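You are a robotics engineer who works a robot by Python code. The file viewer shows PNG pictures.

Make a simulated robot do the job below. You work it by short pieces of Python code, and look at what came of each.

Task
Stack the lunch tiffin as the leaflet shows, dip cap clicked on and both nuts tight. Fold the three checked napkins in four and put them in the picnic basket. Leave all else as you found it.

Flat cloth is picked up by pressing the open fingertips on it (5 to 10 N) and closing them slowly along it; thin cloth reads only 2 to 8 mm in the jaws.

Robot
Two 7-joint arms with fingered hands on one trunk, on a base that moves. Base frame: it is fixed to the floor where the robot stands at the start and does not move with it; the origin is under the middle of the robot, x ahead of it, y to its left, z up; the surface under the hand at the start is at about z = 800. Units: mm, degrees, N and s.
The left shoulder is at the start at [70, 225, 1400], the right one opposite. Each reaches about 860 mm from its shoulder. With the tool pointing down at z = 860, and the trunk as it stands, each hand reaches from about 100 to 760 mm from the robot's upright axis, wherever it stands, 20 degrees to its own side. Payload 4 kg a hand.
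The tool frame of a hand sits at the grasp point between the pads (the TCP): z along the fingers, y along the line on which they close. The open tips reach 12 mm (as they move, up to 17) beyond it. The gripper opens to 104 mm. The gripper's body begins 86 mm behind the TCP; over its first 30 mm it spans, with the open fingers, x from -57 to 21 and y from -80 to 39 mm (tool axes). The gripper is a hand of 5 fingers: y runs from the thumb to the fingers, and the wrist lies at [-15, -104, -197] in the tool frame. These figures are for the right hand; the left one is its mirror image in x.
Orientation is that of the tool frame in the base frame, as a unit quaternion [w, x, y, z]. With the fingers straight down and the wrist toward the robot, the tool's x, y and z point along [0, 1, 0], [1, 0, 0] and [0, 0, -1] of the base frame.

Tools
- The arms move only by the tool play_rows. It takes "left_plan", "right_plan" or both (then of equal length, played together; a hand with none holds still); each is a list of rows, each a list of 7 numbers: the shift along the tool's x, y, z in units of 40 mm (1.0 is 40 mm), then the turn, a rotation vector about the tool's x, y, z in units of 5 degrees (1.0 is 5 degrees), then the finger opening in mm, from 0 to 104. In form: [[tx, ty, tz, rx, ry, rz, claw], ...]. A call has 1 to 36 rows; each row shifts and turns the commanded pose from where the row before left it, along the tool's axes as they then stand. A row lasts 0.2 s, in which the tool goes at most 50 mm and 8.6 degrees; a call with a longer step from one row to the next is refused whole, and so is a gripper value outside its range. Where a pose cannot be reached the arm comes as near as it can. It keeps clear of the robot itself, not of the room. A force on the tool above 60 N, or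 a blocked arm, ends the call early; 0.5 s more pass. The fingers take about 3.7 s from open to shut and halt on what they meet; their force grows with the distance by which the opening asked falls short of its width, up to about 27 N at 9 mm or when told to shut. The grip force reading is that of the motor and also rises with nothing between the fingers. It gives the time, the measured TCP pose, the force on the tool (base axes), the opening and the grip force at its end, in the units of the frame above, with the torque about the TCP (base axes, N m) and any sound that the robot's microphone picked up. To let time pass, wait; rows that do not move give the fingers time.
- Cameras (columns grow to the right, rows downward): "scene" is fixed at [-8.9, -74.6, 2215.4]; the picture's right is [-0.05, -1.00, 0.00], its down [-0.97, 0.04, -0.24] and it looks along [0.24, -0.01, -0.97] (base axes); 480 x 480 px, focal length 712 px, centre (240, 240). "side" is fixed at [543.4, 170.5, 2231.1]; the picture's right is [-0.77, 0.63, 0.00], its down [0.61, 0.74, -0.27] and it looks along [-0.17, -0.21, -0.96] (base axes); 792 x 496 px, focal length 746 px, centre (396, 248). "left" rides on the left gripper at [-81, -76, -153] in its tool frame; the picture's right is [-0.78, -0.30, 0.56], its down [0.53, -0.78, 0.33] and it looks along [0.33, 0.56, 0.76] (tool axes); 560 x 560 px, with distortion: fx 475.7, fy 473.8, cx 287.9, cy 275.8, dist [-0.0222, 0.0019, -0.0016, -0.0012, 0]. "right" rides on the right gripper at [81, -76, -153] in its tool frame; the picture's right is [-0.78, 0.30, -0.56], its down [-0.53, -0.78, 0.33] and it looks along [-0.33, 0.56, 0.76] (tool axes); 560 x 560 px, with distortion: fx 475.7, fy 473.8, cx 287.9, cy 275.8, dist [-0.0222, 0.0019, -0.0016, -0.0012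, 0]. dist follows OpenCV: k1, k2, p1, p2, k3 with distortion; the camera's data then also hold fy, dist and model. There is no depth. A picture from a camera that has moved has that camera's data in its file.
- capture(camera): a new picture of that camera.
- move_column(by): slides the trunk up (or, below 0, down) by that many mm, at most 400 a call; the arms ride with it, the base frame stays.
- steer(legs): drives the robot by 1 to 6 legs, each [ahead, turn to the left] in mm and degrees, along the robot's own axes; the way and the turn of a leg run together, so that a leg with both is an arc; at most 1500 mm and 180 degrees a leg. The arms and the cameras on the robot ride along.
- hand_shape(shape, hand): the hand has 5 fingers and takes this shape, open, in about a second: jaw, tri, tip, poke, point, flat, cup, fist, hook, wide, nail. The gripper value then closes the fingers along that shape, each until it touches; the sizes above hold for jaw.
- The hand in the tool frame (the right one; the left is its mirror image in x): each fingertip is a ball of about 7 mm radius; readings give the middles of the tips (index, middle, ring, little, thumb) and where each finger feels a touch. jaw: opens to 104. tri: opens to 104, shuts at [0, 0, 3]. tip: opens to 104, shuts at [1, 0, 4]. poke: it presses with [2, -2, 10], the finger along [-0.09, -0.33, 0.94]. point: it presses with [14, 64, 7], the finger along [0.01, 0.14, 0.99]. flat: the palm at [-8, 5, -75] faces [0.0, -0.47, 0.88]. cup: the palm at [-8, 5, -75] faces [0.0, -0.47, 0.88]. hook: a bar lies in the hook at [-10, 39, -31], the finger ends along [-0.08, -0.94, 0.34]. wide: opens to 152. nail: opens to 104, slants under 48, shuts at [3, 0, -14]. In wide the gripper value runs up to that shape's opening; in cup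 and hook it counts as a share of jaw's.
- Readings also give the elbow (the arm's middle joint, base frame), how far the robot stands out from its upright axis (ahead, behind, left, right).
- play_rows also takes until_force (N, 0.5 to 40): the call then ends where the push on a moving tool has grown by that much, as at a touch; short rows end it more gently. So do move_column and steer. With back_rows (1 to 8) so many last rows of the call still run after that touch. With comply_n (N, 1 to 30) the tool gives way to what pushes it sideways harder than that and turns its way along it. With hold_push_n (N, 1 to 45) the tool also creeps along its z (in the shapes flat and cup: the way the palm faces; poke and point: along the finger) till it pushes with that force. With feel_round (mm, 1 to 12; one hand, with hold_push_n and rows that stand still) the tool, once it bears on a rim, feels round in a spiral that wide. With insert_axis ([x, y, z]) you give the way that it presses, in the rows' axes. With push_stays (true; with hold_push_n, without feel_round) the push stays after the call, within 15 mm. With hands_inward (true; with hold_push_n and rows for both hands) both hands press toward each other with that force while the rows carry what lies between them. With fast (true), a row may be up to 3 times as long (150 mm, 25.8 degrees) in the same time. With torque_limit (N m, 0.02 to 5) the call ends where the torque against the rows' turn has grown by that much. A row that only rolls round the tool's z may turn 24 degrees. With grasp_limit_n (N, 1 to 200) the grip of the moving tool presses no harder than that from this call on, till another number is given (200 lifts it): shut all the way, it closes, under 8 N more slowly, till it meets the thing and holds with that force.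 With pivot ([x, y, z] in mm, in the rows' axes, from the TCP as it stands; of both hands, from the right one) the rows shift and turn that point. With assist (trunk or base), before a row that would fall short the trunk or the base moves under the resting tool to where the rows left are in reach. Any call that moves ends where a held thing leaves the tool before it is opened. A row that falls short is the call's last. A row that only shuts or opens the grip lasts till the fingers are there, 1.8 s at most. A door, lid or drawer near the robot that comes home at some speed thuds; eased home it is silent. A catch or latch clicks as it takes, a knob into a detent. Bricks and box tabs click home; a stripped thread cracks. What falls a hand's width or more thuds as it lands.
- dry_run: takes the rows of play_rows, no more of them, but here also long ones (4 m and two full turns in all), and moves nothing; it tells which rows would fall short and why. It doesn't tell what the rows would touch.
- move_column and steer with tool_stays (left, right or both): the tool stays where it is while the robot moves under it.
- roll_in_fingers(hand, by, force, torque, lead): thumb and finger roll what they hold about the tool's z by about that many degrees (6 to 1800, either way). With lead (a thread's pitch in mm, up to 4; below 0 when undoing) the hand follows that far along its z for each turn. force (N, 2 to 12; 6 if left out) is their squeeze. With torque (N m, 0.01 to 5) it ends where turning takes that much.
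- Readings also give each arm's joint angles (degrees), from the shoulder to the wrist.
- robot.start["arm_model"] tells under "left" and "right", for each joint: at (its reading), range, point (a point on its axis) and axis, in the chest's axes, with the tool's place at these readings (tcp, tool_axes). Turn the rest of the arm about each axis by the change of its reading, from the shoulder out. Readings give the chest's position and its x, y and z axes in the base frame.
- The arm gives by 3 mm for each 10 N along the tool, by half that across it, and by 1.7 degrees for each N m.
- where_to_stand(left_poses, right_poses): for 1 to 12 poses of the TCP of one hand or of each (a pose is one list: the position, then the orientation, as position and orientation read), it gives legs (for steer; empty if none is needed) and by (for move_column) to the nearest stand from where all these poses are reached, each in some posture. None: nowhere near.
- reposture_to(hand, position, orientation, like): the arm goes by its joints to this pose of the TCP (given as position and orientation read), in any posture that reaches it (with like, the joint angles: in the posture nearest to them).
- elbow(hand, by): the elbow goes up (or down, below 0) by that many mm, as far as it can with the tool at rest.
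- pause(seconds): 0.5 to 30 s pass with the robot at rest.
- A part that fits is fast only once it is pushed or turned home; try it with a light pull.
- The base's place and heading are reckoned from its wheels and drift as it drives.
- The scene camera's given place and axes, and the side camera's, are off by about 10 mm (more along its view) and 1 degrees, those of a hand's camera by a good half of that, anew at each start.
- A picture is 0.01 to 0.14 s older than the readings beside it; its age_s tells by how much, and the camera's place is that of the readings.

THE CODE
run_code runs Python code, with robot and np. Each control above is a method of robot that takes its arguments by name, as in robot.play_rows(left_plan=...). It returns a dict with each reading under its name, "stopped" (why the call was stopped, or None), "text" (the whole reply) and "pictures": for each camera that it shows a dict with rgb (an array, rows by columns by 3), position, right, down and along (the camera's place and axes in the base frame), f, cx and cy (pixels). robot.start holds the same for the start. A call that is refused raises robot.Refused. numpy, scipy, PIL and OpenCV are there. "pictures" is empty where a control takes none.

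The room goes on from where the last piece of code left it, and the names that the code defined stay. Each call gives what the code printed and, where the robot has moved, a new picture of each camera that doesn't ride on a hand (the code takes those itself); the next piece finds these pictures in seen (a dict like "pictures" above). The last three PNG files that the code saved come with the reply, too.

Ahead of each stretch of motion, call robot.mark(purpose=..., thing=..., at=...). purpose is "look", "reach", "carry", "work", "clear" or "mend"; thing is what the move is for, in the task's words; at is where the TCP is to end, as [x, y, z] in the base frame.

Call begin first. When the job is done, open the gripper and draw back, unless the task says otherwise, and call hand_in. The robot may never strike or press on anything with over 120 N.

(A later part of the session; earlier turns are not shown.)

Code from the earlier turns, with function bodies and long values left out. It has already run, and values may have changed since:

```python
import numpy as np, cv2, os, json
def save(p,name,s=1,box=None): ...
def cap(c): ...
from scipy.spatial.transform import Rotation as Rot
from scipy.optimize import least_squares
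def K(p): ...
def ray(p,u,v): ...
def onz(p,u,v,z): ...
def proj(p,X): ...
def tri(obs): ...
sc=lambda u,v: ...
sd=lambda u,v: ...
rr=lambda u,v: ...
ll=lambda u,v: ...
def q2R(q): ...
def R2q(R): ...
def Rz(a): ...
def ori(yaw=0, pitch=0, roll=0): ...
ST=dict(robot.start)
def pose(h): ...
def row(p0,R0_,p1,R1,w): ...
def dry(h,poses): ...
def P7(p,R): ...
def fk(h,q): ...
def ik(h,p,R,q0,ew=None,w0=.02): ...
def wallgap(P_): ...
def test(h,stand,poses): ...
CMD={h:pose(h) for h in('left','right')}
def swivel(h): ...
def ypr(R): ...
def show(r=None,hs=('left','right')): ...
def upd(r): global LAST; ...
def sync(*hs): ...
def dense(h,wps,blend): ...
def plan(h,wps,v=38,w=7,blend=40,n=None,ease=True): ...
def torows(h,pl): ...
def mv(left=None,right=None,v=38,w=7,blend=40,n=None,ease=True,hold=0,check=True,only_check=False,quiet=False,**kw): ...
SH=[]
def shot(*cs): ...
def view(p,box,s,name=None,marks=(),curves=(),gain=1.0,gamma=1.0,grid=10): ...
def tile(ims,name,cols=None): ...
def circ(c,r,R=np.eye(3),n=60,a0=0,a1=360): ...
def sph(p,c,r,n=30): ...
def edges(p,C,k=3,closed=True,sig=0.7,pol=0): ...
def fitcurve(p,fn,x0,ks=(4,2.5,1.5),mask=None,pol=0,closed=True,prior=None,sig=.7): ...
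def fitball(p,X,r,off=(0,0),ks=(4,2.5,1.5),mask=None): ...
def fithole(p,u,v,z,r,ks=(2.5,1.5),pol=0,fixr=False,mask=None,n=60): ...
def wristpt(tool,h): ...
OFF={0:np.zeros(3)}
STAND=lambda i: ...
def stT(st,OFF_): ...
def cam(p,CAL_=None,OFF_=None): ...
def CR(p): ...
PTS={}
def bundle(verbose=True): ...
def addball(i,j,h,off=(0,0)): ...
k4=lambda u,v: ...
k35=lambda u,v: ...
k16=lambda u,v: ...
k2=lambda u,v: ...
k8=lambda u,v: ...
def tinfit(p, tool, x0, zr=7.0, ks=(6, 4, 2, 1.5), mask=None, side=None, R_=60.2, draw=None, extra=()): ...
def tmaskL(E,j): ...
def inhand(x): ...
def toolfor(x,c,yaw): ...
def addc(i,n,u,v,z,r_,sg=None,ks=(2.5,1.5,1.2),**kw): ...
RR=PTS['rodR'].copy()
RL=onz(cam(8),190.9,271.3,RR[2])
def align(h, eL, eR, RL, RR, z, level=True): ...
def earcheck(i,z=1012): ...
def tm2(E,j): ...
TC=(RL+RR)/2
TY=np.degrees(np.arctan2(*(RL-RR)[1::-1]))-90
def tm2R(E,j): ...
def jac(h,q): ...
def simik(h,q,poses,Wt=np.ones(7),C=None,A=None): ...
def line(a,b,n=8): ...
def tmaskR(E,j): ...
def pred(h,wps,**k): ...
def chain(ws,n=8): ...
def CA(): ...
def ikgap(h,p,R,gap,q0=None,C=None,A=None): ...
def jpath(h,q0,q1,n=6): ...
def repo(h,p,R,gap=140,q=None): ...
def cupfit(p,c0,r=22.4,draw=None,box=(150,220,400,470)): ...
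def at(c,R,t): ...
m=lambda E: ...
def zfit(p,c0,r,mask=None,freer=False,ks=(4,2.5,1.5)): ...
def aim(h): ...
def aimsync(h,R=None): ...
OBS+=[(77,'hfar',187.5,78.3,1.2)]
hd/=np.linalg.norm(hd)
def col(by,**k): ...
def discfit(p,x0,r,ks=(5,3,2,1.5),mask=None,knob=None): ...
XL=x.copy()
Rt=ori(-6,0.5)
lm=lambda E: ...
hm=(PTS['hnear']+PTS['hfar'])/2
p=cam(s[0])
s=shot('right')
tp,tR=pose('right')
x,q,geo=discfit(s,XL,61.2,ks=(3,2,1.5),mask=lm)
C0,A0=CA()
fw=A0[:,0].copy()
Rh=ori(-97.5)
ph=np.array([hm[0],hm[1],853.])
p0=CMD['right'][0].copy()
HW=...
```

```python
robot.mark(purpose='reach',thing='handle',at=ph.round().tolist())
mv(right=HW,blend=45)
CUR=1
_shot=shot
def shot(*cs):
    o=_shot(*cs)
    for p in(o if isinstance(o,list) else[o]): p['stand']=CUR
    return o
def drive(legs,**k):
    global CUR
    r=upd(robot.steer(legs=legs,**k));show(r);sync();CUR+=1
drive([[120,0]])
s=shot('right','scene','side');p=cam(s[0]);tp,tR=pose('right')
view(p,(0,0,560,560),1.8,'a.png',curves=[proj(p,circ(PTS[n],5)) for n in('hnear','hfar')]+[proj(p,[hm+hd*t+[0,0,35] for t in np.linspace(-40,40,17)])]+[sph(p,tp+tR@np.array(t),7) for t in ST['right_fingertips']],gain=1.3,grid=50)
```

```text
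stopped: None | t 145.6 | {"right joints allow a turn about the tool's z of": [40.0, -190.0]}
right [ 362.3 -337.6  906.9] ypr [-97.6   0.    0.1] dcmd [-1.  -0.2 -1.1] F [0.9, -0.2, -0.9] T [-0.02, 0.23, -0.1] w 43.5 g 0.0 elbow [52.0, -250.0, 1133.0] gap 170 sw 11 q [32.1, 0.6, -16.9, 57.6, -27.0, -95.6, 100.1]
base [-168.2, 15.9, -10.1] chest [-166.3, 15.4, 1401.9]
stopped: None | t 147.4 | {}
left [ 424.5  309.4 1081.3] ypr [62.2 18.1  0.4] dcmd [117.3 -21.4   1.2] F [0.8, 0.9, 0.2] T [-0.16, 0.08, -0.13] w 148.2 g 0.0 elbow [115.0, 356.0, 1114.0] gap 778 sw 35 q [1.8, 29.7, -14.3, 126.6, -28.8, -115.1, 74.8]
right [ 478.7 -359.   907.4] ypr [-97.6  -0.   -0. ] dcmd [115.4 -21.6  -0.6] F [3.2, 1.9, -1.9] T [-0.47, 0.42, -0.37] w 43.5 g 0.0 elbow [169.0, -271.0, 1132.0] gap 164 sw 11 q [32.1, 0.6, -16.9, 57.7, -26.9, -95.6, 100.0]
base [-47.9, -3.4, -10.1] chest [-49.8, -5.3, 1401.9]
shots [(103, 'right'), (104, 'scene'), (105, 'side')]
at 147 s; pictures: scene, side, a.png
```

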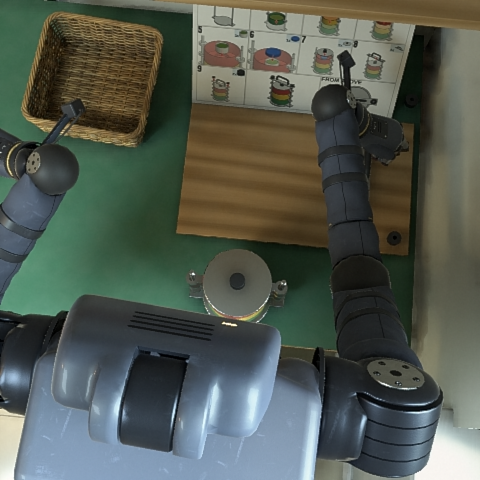

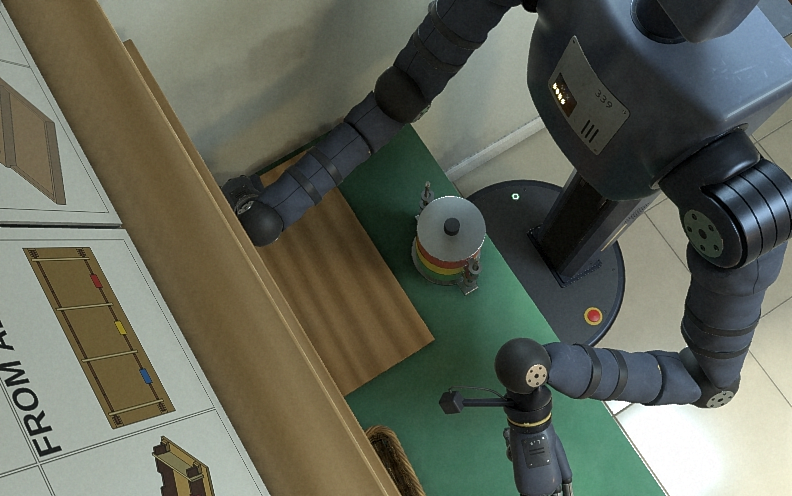

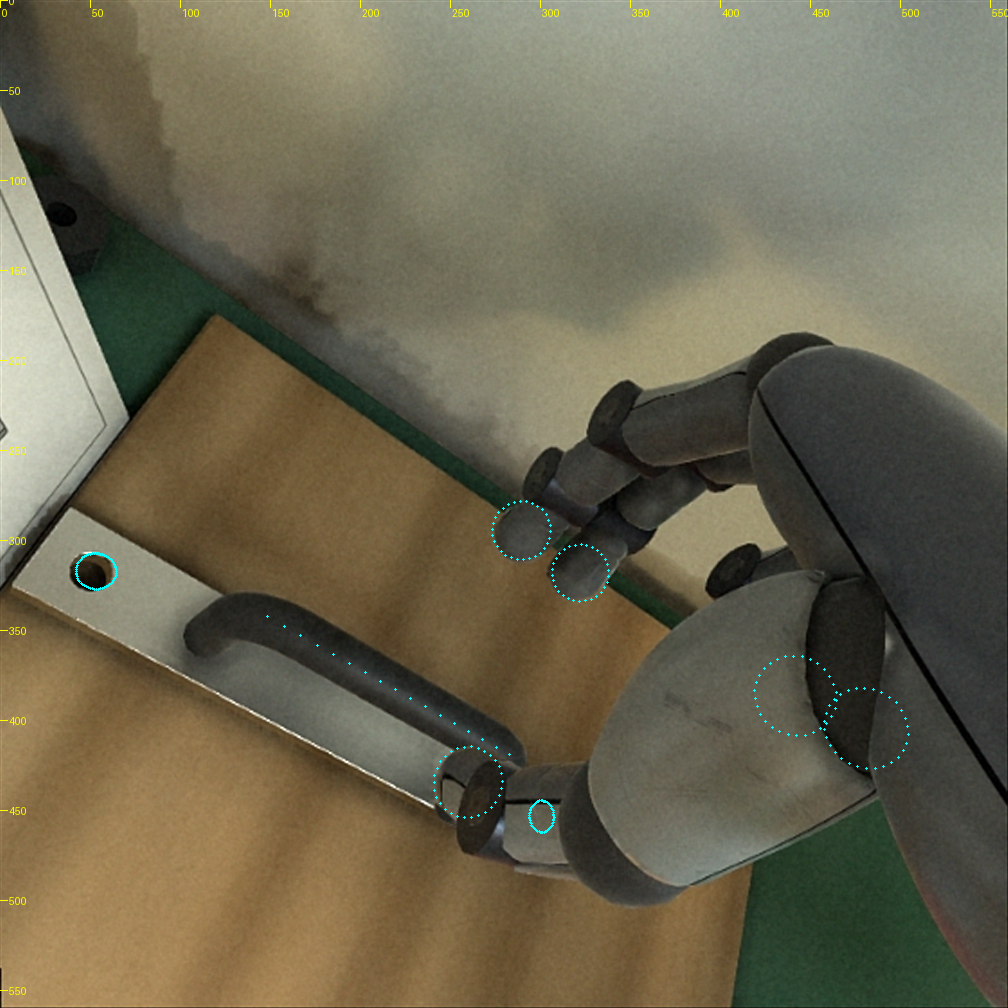

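```python
OFF[2]=np.zeros(3);ims=[]
addc(103,'hfar',51.5,317,816,5,ks=(3,2,1.5));OBS+=[(103,'nut2h',34.5,119,1.),(103,'bRF',120,175,1.2),(77,'bRF',320.5,150,1.2),(11,'bRF',323,275,1.2),(70,'bRF',413.6,123.2,.5),(103,'lfBR',59,236,1.),(77,'lfBR',253,96.5,1.),(11,'lfBR',285.5,236.5,1.),(3,'lfBR',273,210,1.)]
addball(104,103,'right')
bundle(False);print(OFF,[(n,PTS[n]) for n in('hfar','hnear','nut2h','bRF','lfBR')])
hm=(PTS['hnear']+PTS['hfar'])/2;A2,t2=stT(2,OFF);hm2=A2.T@(hm-t2);print(hm,hm2)
aimsync('right',Rh);print(CMD['right'][0])
ph=np.array([hm2[0],hm2[1],853.])
mv(right=[(ph+[0,0,25],Rh,36),(ph,Rh,32)],v=18,hold=1,blend=15)
mv(right=[(None,None,0)],hold=3,grasp_limit_n=25);print(ST['right_fingertips'])
robot.mark(purpose='carry',thing='handle',at=[213,-86,1018])
mv(right=[(ph+[0,0,20],None,None),(ph+[-12,2,75],None,None)],v=18,blend=15)
s=shot('right');p=cam(s);tp,tR=pose('right');save(s,'a.png',1.8)
```

```text
hfar 103 [ 50.5 317.5] [ 561.6 -368.1    5.2] 0.95
{0: array([-0.1,  0.7, -0. ]), 2: array([-1.2, -1.2,  0.1])} [('hfar', array([ 560.8, -368.9,  815.5])), ('hnear', array([ 402.5, -347.7,  815.8])), ('nut2h', array([ 614.8, -469. ,  813.5])), ('bRF', array([ 562.5, -470.1,  805.6])), ('lfBR', array([ 575.2, -412.7,  811.4]))]
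[ 481.6 -358.3  815.7] [ 482.5 -357.4  815.7]
[ 478.9 -359.   907.1]
stopped: None | t 149.0 | {"right joints allow a turn about the tool's z of": [20.0, -170.0]}
right [ 482.6 -357.   853. ] ypr [-97.6  -0.   -0. ] dcmd [0.1 0.4 0. ] F [1.7, 2.8, -3.5] T [-0.55, 0.28, -0.19] w 30.8 g 0.2 elbow [185.0, -262.0, 1144.0] gap 175 sw 10 q [35.2, -1.4, -16.9, 41.7, -27.7, -85.0, 106.3]
base [-48.0, -3.4, -10.1] chest [-49.0, -5.4, 1401.9]
stopped: None | t 151.3 | {'left_mean force': [1.05, 0.31, -0.34], 'right_mean force': [1.77, 2.5, -3.45], 'right_touch': [[9.2, 8.5, -20.3], [-12.4, 14.8, -16.8], None, None, [2.8, -1.8, -20.8]], "right joints allow a turn about the tool's z of": [20.0, -170.0]}
right [ 482.5 -357.1  852.7] ypr [-97.6  -0.   -0. ] dcmd [ 0.   0.3 -0.3] F [1.7, 2.3, -3.5] T [-0.52, 0.2, -0.29] w 0.6 g 25.2 elbow [185.0, -262.0, 1144.0] gap 175 sw 10 q [35.2, -1.4, -16.9, 41.6, -27.7, -84.9, 106.3]
base [-48.0, -3.4, -10.1] chest [-49.0, -5.5, 1401.9]
[[9.3, 2.7, 3.0], [-11.0, -0.1, -0.3], [-24.2, -7.2, -64.2], [-37.4, -7.2, -70.1], [0.5, 4.2, -3.4]]
stopped: None | t 152.9 | {'right_touch': [[9.0, 9.0, -20.2], [-11.2, 14.6, -16.2], None, None, [2.8, -1.4, -21.2]], "right joints allow a turn about the tool's z of": [50.0, -200.0]}
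right [ 470.7 -355.2  928.3] ypr [-97.6  -0.   -0. ] dcmd [0.2 0.2 0.3] F [1.3, 0.2, -3.9] T [-0.25, 0.13, -0.17] w 0.2 g 25.5 elbow [159.0, -270.0, 1126.1] gap 164 sw 10 q [30.0, 0.7, -16.3, 64.8, -28.0, -100.0, 97.3]
base [-48.0, -3.4, -10.1] chest [-49.0, -5.5, 1401.9]
shots [(106, 'right')]
at 153 s; pictures: scene, side, a.png
```

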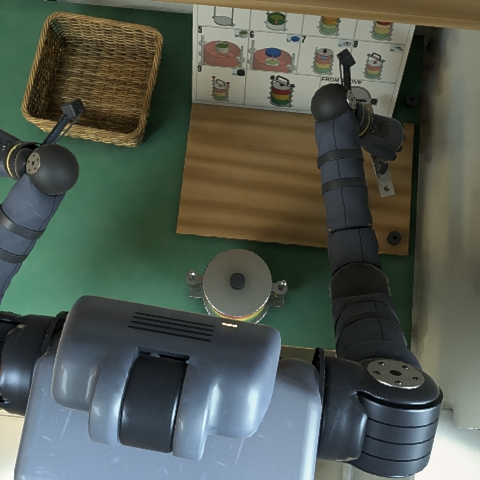

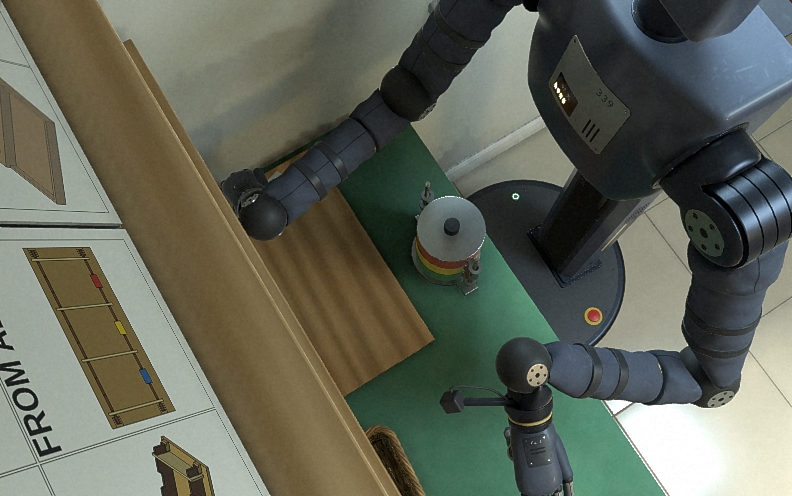

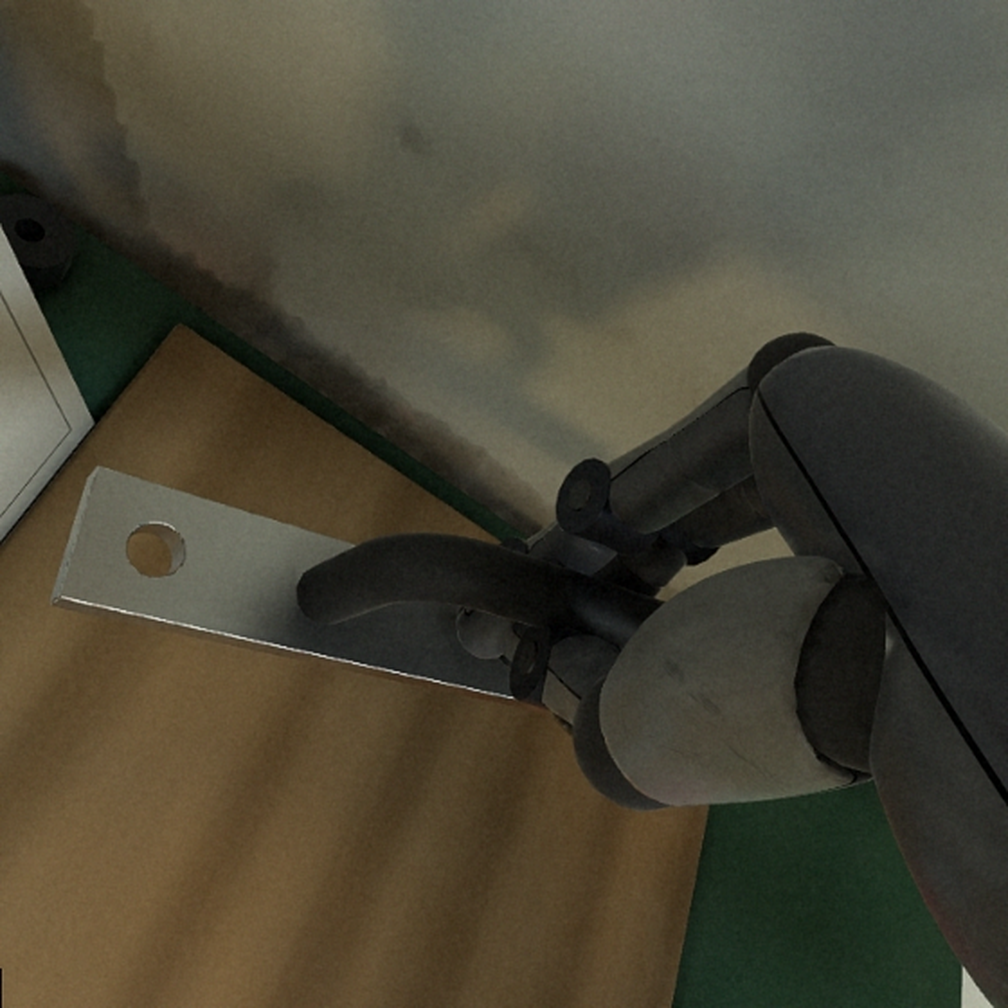

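```python
p=cam(103);hf=PTS['hfar'];hd=(PTS['hfar']-PTS['hnear']);hd[2]=0;hd/=np.linalg.norm(hd);hn=np.array([-hd[1],hd[0],0])
for u,v in[(72/1.8,507/1.8),(13/1.8,587/1.8),(435/1.8,808/1.8),(218/1.8,595/1.8)]:
    X=onz(p,u,v,815.7)-hm;print(X@hd,X@hn)
p=cam(77)
for u,v in[(66.5,377),(132,392)]:
    X=onz(p,u,v,815.7)-hm;print(X@hd,X@hn)
s=shot('scene','side')
tile([view(SH[106],(20,240,200,400),5,gain=1.8,grid=20),view(s[0],(360,140,410,205),12,gain=1.5)],'a.png')
view(s[1],(230,150,300,220),10,'b.png',gain=2)
```

```text
93.47287550361968 -12.993858496145512
93.10879688999937 13.218039210903171
-41.937667015518144 12.532977300609414
47.795346079694056 -12.096799109118443
-93.35515819901589 12.846947814578211
-93.27177598878102 -12.845240120797968
shots [(107, 'scene'), (108, 'side')]
at 153 s; pictures: a.png, b.png
```

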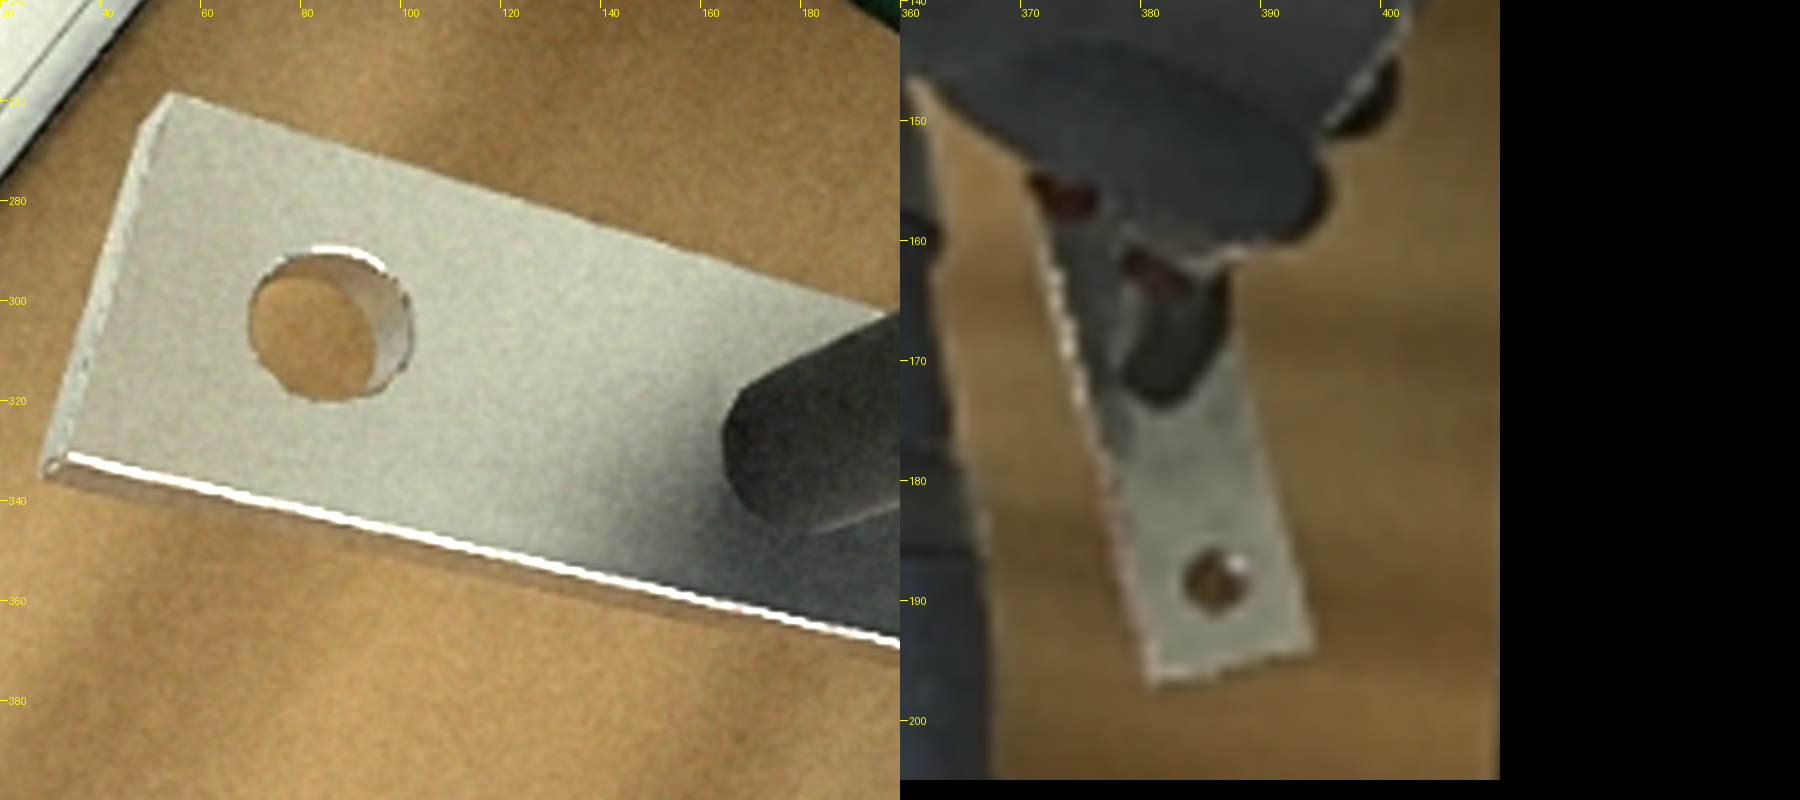

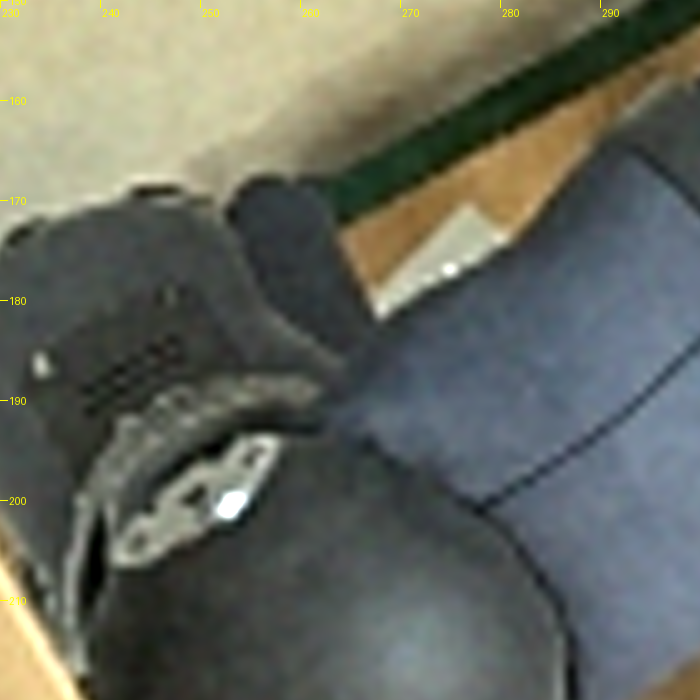

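```python
def hfit(tool,pts,lines,x0,st=None):
    tp,tR=tool;A,t=stT(st,OFF) if st else (np.eye(3),np.zeros(3))
    def Wd(x,X): M=Rot.from_rotvec(np.radians(x[3:])).as_matrix();return (tp+(x[:3]+np.atleast_2d(X)@M.T)@tR.T)@A.T+t
    def f(x):
        e=[]
        for i,X,u,v,sg in pts: e+=list((proj(cam(i),Wd(x,X))[0]-[u,v])/sg)
        for i,Yy,u,v,sg in lines:
            a,b=proj(cam(i),Wd(x,[[93,Yy,0],[0,Yy,0]]));d=(b-a)/np.linalg.norm(b-a);e.append(((u-a[0])*d[1]-(v-a[1])*d[0])/sg)
        return e
    s=least_squares(f,x0);print(s.x,'res',s.fun,'sd',np.sqrt(np.diag(np.linalg.inv(s.jac.T@s.jac))));return s.x,Wd
hp=[(106,[93,13,0],54.5,258.5,1),(106,[93,-13,0],32.5,330.7,1),(106,[80,0,0],86.2,304.7,.6),(107,[-80,0,0],386.3,188.3,.4),(107,[-93,13,0],394.6,194.2,.5),(107,[-93,-13,0],380.6,196.9,.5),(108,[-93,13,0],277,170.3,.6)]
hl=[(106,13,197,302.5,.7),(106,-13,199,368,.7),(106,-13,286,388,1.)]
XH,Wd=hfit(SH[106]['tool'],hp,hl,[0,4,15,0,0,-14],2)
M=Rot.from_rotvec(np.radians(XH[3:])).as_matrix();print('bar centre in tool',XH[:3]+M@[0,0,-35])
p1,R1=toolfor(XH,[TC[0],TC[1],1014],TY);print(p1,ypr(R1))
view(SH[106],(0,200,400,460),2.6,'a.png',curves=[proj(cam(106),Wd(XH,[[t,y,0] for t in range(-93,94,6) for y in(-13,13)])),proj(cam(106),Wd(XH,[[t,0,-35] for t in range(-40,41,4)]))],gain=1.8,grid=20)
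```

```text
[  0.7   6.7  16.3   0.5   2.7 -17.3] res [ 1.6  0.4  1.7  0.  -1.4 -0.5 -0.4  0.4 -0.4 -1.2  1.2 -1.3 -1.1  0.8  0.   0.7  0.4] sd [0.3 0.5 1.3 2.3 1.  0.4]
bar centre in tool [ -0.9   7.2 -18.6]
[ 207.3  -82.6 1030.3] [-25.6   0.9   2.6]
at 153 s; pictures: a.png
```

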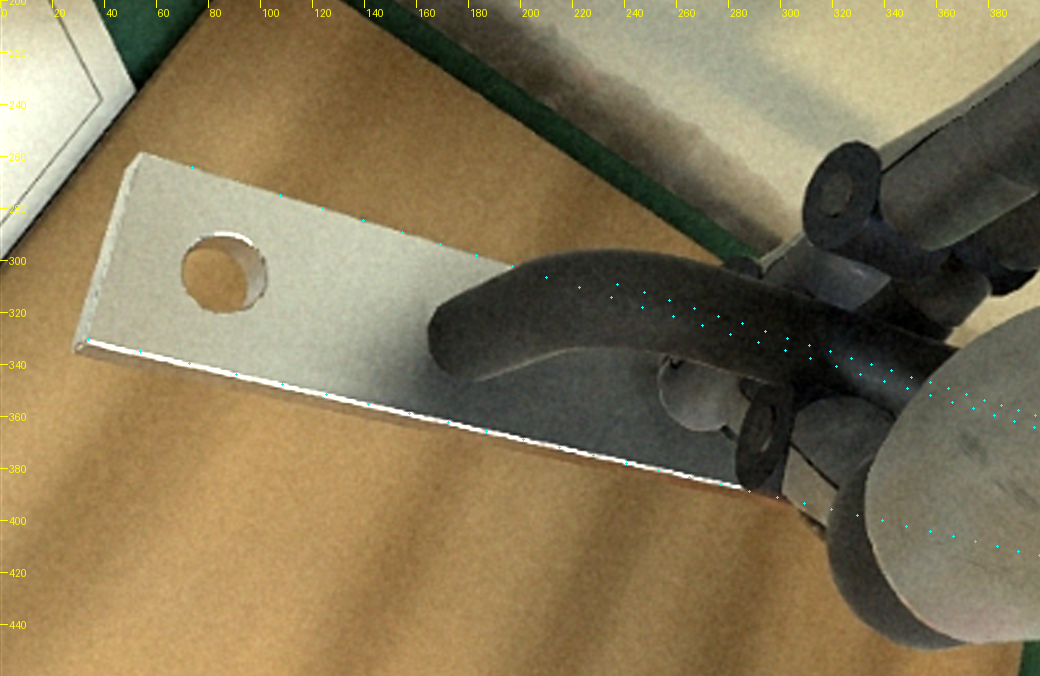

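```python
drive([[-120,0]])
aimsync('right',Rh)
p1,R1=toolfor(XH,[TC[0]+14,TC[1]-2,1016],TY)
W_=[([352,-320,1010],ori(-88),None),([330,-180,1045],ori(-45),None),(p1+[45,-7,6],R1,None),(p1,R1,None)]
pred('right',W_,w=6);mv(right=W_,blend=40,w=6,v=32,hold=1)
s=shot('right','scene','side')
Wd=lambda x,X,tool=s[0]['tool']:tool[0]+(x[:3]+np.atleast_2d(X)@Rot.from_rotvec(np.radians(x[3:])).as_matrix().T)@tool[1].T
hh=Wd(XH,[[80,0,0],[-80,0,0]]);print(hh)
view(s[0],(0,220,220,440),4.5,'a.png',marks=proj(cam(s[0]),[hh[0],RL]),gain=1.4,grid=20)
tile([view(s[1],(175,250,300,300),8,marks=proj(cam(s[1]),[*hh,RL,RR]),gain=1.3),view(s[2],(400,160,500,285),6,marks=proj(cam(s[2]),[*hh,RL,RR]),gain=1.3)],'b.png')
```

```text
stopped: None | t 154.8 | {'right_touch': [[9.2, 9.0, -20.0], [-11.6, 14.6, -16.7], None, None, [3.1, -1.8, -20.4]]}
left [ 306.5  332.2 1080.9] ypr [62.3 18.1  0.4] dcmd [-118.    22.8   -0.4] F [-0.1, 0.2, 2.9] T [-0.37, 0.21, -0.21] w 148.2 g 0.0 elbow [-4.0, 378.0, 1114.0] gap 785 sw 35 q [1.7, 29.8, -14.3, 126.6, -28.8, -115.1, 74.8]
right [ 352.9 -332.2  927.7] ypr [-97.5   0.    0.1] dcmd [-117.6   23.2   -0.3] F [0.7, -0.1, -1.3] T [0.05, 0.05, -0.14] w 0.0 g 25.0 elbow [41.0, -247.0, 1126.0] gap 172 sw 10 q [30.0, 0.7, -16.3, 64.8, -28.0, -100.0, 97.4]
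base [-166.7, 17.7, -10.1] chest [-166.7, 16.6, 1401.9]
pred gaps [168, 163, 160, 159, 159, 159, 159, 159, 159, 160, 161, 163, 163, 159, 157] end q [  12.2    5.8  -52.3  119.7  -23.9 -108.1   57.1] elbow [ -60.1 -248.6 1082. ]
stopped: None | t 158.4 | {'right_touch': [[10.0, 9.1, -19.8], [-11.1, 13.6, -17.3], None, None, [2.5, -3.3, -21.0]], "right joints allow a turn about the tool's z of": [20.0, -280.0]}
right [ 221.4  -84.8 1032.5] ypr [-25.8   1.1   2.6] dcmd [ 0.1 -0.2  0.2] F [0.6, 0.7, -1.4] T [-0.13, 0.06, -0.06] w 0.0 g 25.1 elbow [-61.0, -248.0, 1082.0] gap 157 sw 15 q [12.0, 5.7, -52.1, 119.6, -24.3, -107.9, 56.9]
base [-166.6, 17.7, -10.1] chest [-167.3, 17.0, 1402.1]
shots [(109, 'right'), (110, 'scene'), (111, 'side')]
[[ 239.4   -8.8 1016.3]
 [ 215.9 -167.  1016.3]]
at 158 s; pictures: scene, side, a.png, b.png
```

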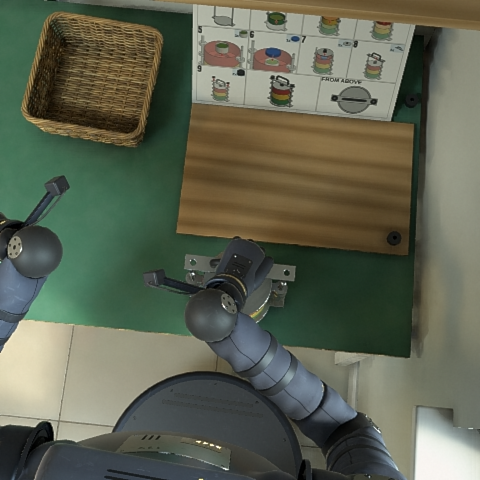

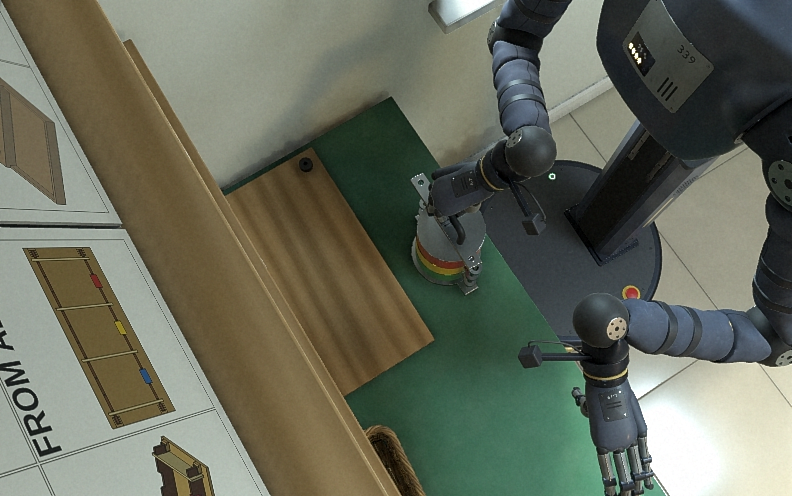

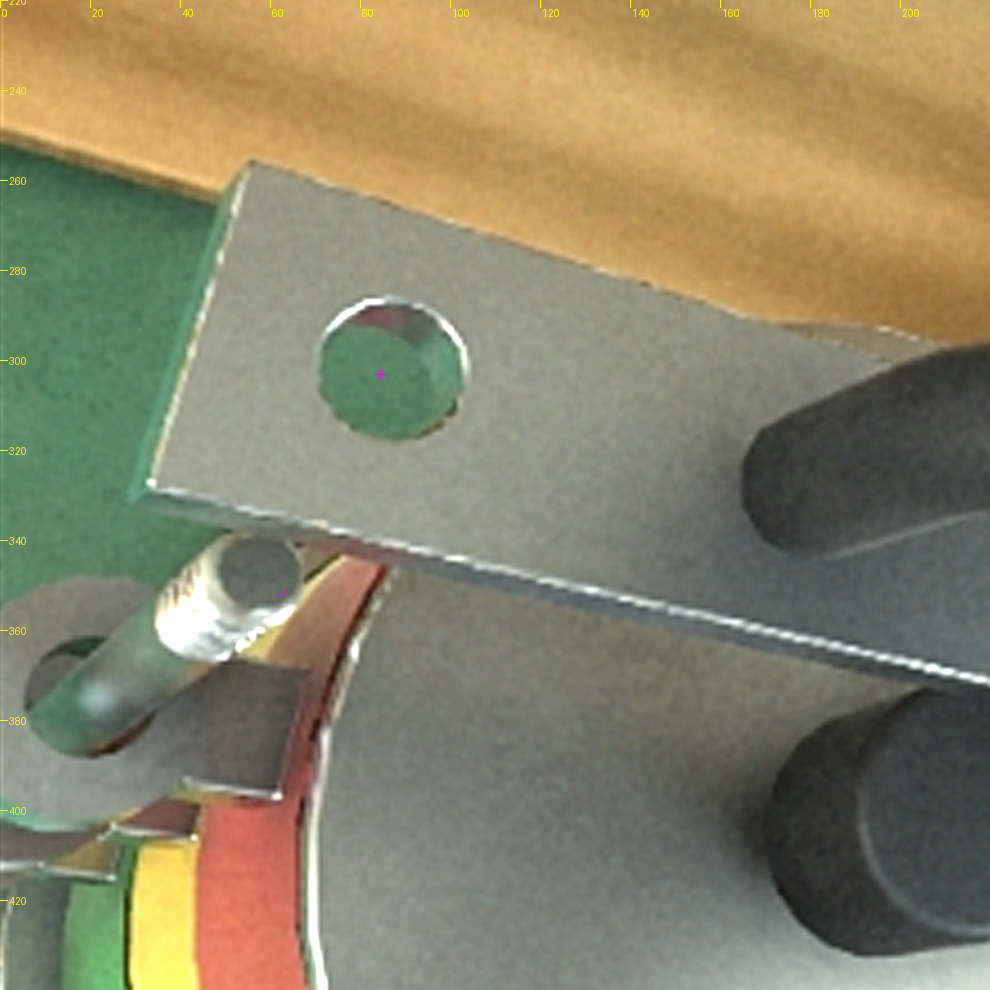

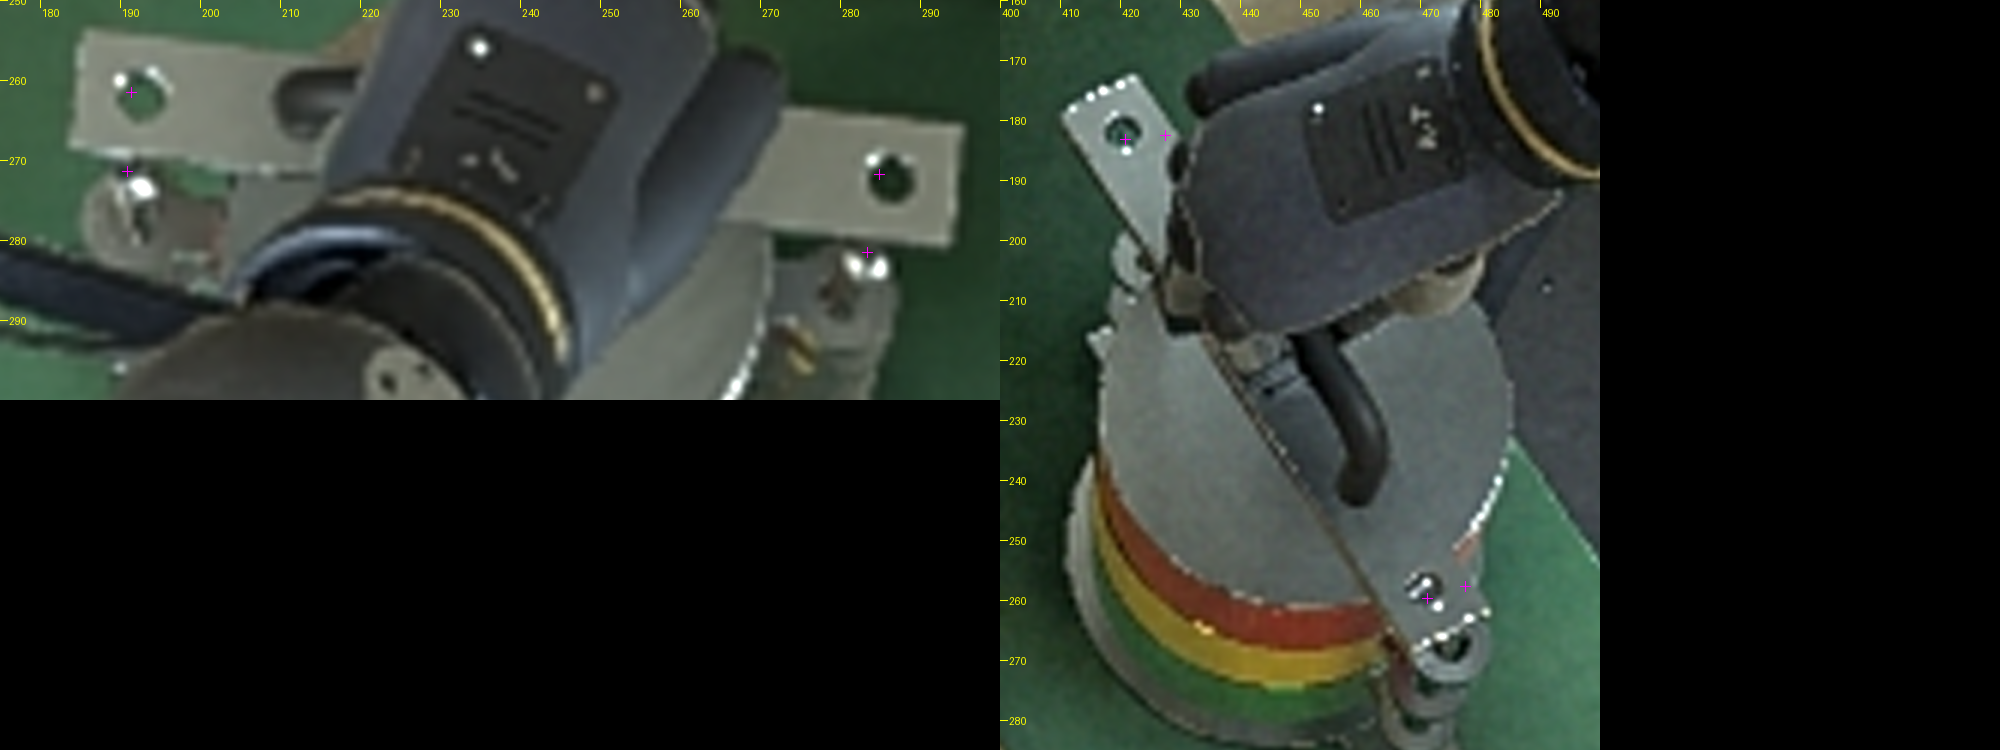

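```python
OFF[3]=np.zeros(3);ims=[]
OBS=[o for o in OBS if not(isinstance(o[1],str) and o[1]=='rodL' and o[0] in(1,66))]
OBS+=[(109,'rodL',57.4,346.3,.8),(66,'rodL',196,158.7,1.2),(93,'rodL',151,203,1.),(102,'rodL',153.3,193,1.),(90,'rodL',137,221,1.)]
for i in(110,111): addball(i,109,'right');addball(i,pose('left'),'left')
addc(109,'h2L',87.3,301.5,1016,5.2,ks=(3,2,1.5))
OBS+=[(110,'h2L',192.6,261.7,.35),(111,'h2L',470.5,258,.5),(110,'h2R',286.4,272.2,.3),(111,'h2R',420.5,181.8,.3)]
bundle(False);print(OFF,[(n,PTS[n]) for n in('rodL','rodR','h2L','h2R')],np.linalg.norm(PTS['h2L']-PTS['h2R']),np.linalg.norm(PTS['rodL']-PTS['rodR']))
c=[o for o in OBS if isinstance(o[1],str) and o[1]=='h2L' and o[0]==109][0]
hp=[(109,[93,13,0],56,255.7,1),(109,[93,-13,0],33.3,328,1),(109,[80,0,0],c[2],c[3],.6),(110,[80,0,0],192.6,261.7,.35),(110,[-80,0,0],286.4,272.2,.3),(111,[-80,0,0],420.5,181.8,.3),(110,[-93,13,0],295.6,265.5,.5),(110,[-93,-13,0],294,280.6,.5),(110,[93,13,0],185.3,253.6,.5),(110,[93,-13,0],183.5,268.6,.5)]
hl=[(109,13,170,291.5,.7),(109,-13,219,371,.7)]
XH2,Wd=hfit(SH[109]['tool'],hp,hl,XH,3);hh=Wd(XH2,[[80,0,0],[-80,0,0]]);print(hh)
```

```text
h2L 109 [ 87.3 302.8] [239.7  -9.7   5.4] 0.95
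{0: array([-0.1,  0.7, -0. ]), 2: array([-1.2, -1.2,  0.1]), 3: array([-0.6, -1.3,  0.1])} [('rodL', array([ 226.2,   -6.4, 1000.6])), ('rodR', array([ 202.2, -164.9, 1000.7])), ('h2L', array([ 238.6,  -11. , 1017. ])), ('h2R', array([ 215. , -169.3, 1017.2]))] 160.05740067226597 160.30398153529632
[  0.2   6.8  14.6  -0.8   2.4 -17.2] res [ 1.5  0.8  1.8  0.7 -1.2 -0.8 -0.5  0.2 -0.8 -0.6  0.4 -0.4 -2.2 -0.4 -1.9 -0.4  1.1 -0.3  0.8 -0.4  0.1  0.5] sd [0.1 0.3 0.9 2.2 0.5 0.2]
[[ 238.7  -10.6 1017.3]
 [ 215.1 -168.8 1018.7]]
at 158 s; pictures: none, as the robot has not moved
```

```python
RL=np.array([225.8,-6.5,1000.8]);RR=np.array([202.1,-164.8,1000.8]);sync('right')
p1,R1=align('right',np.array([238.6,-10.9,1017]),np.array([215,-169.2,1017.8]),RL,RR,1010)
mv(right=[(p1+[0,0,5],R1,None),(p1,R1,None)],v=10,blend=5,hold=1)
s=shot('right','scene','side');ims=[]
view(s[0],(20,240,160,380),7,'a.png',marks=proj(cam(s[0]),[RL]),gain=1.4,grid=20)
for p in s[1:]:
    for Rr in(RL,RR):
        u,v=proj(cam(p),[Rr[0],Rr[1],1010])[0];ims.append(view(p,(int(u)-12,int(v)-12,int(u)+12,int(v)+12),13,curves=[proj(cam(p),circ([Rr[0],Rr[1],1010],5.2,n=16))],gain=1.3,grid=0))
tile(ims,'b.png');print(fithole(cam(s[0]),87.3,302.8,1009.6,5.3,ks=(3,2,1.5))[2:])
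```

```text
turn -0.04 shift [-12.9   4.4  -7.4]
stopped: None | t 159.8 | {'right_touch': [[8.6, 7.8, -19.7], [-10.8, 14.3, -17.6], None, None, [2.7, -3.1, -20.7]], "right joints allow a turn about the tool's z of": [20.0, -280.0]}
right [ 208.2  -80.3 1025.1] ypr [-25.8   0.9   2.6] dcmd [-0.4  0.1  0. ] F [1.2, -0.7, -2.2] T [0.11, 0.2, -0.02] w 0.0 g 25.1 elbow [-73.0, -248.0, 1079.0] gap 156 sw 14 q [10.1, 6.1, -53.6, 120.3, -25.8, -107.6, 58.1]
base [-166.6, 17.7, -10.1] chest [-167.5, 16.9, 1402.1]
shots [(112, 'right'), (113, 'scene'), (114, 'side')]
(array([227.3,  -7.1,   5.3]), np.float64(0.8833333333333333))
at 160 s; pictures: scene, side, a.png, b.png
```

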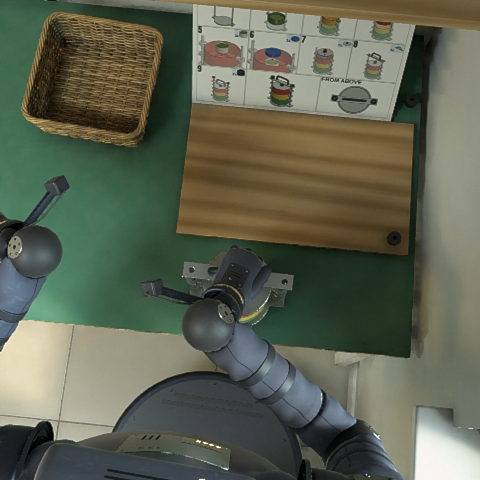

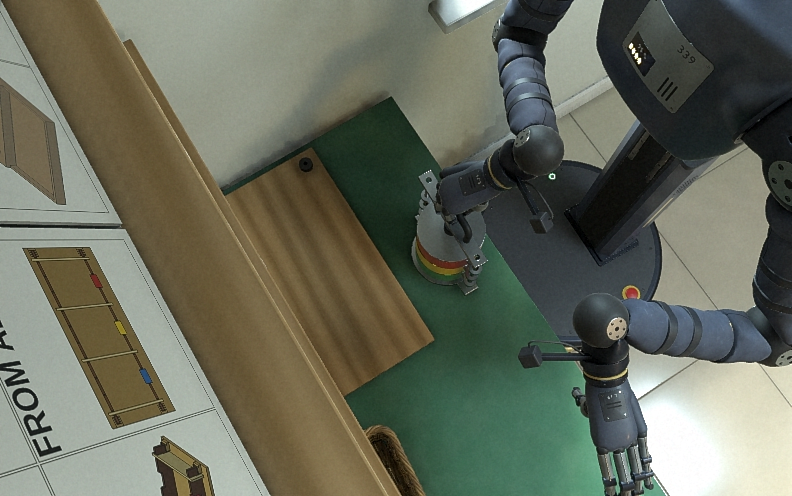

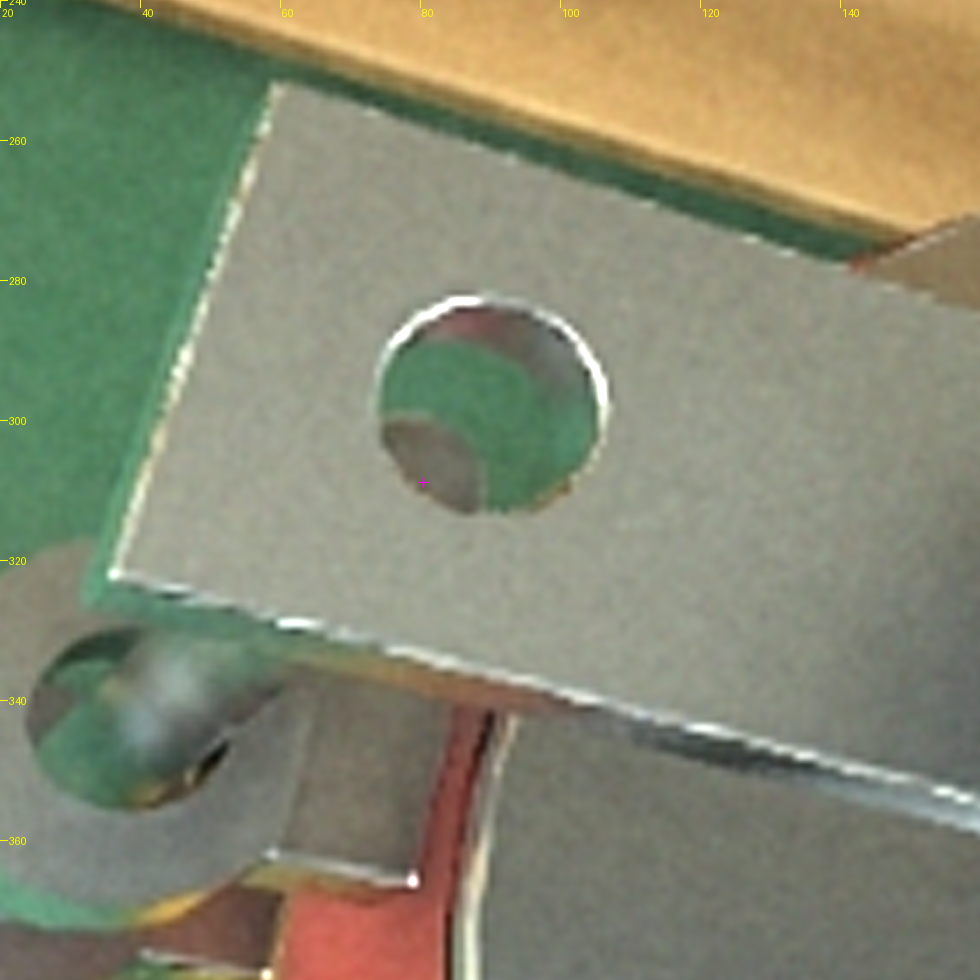

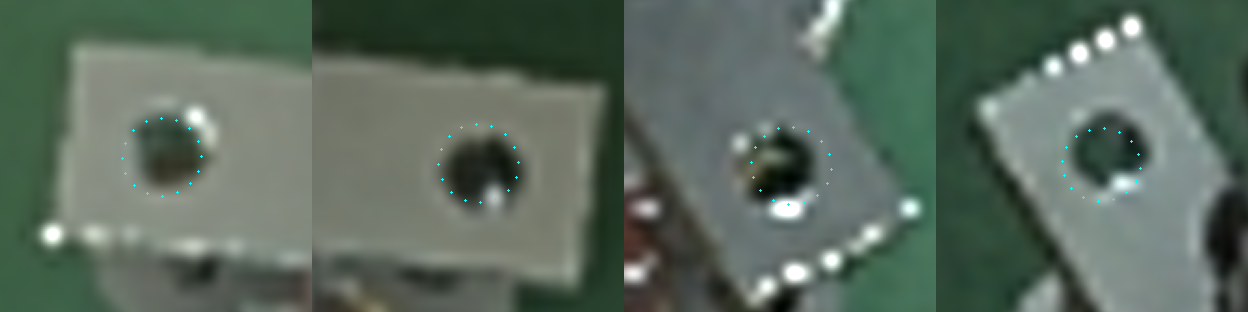

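```python
hL=fithole(cam(112),90.3,297.5,1009.6,5.3,ks=(3,2,1.5))[2];print(hL)
eL=np.array([227.1,-7.5,1010]);eR=np.array([201.1,-165.6,1010])
p1,R1=align('right',eL,eR,RL,RR,1010)
r=mv(right=[(p1-[0,0,2],R1,None),(p1-[0,0,36],R1,None)],v=3,ease=False,until_force=5,blend=1)
s=shot('right','scene','side');view(s[0],(0,200,260,440),4,'a.png',gain=1.3,grid=20)
tile([view(s[1],(175,250,300,310),6,gain=1.3),view(s[2],(400,160,500,285),5,gain=1.3)],'b.png')
```

```text
[227.3  -7.1   5.3]
turn 0.82 shift [-0.2  0.9  0. ]
stopped: stopped in row 13 (right hand): the force on the tool changed by as much as was asked; the commanded pose now lies on the row's line, as far along as the tool got | t 162.9 | {'right_touch': [[8.9, 6.9, -23.0], [-11.6, 12.6, -19.8], [-28.5, 14.0, -29.4], None, [3.7, -3.5, -21.9]], "right joints allow a turn about the tool's z of": [30.0, -280.0], 'stopped in row 13 (right hand)': "the force on the tool changed by as much as was asked; the commanded pose now lies on the row's line, as far along as the tool got"}
right [208.2 -79.4 995.5] ypr [-24.9   0.5   2.9] dcmd [0. 0. 0.] F [1.2, -0.2, -0.4] T [-0.13, 0.26, -0.14] w 0.0 g 25.1 elbow [-82.0, -255.0, 1078.0] gap 148 sw 14 q [8.7, 7.7, -54.3, 116.9, -25.0, -102.7, 60.5]
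base [-166.6, 17.7, -10.1] chest [-167.5, 16.9, 1401.9]
shots [(115, 'right'), (116, 'scene'), (117, 'side')]
at 163 s; pictures: scene, side, a.png, b.png
```

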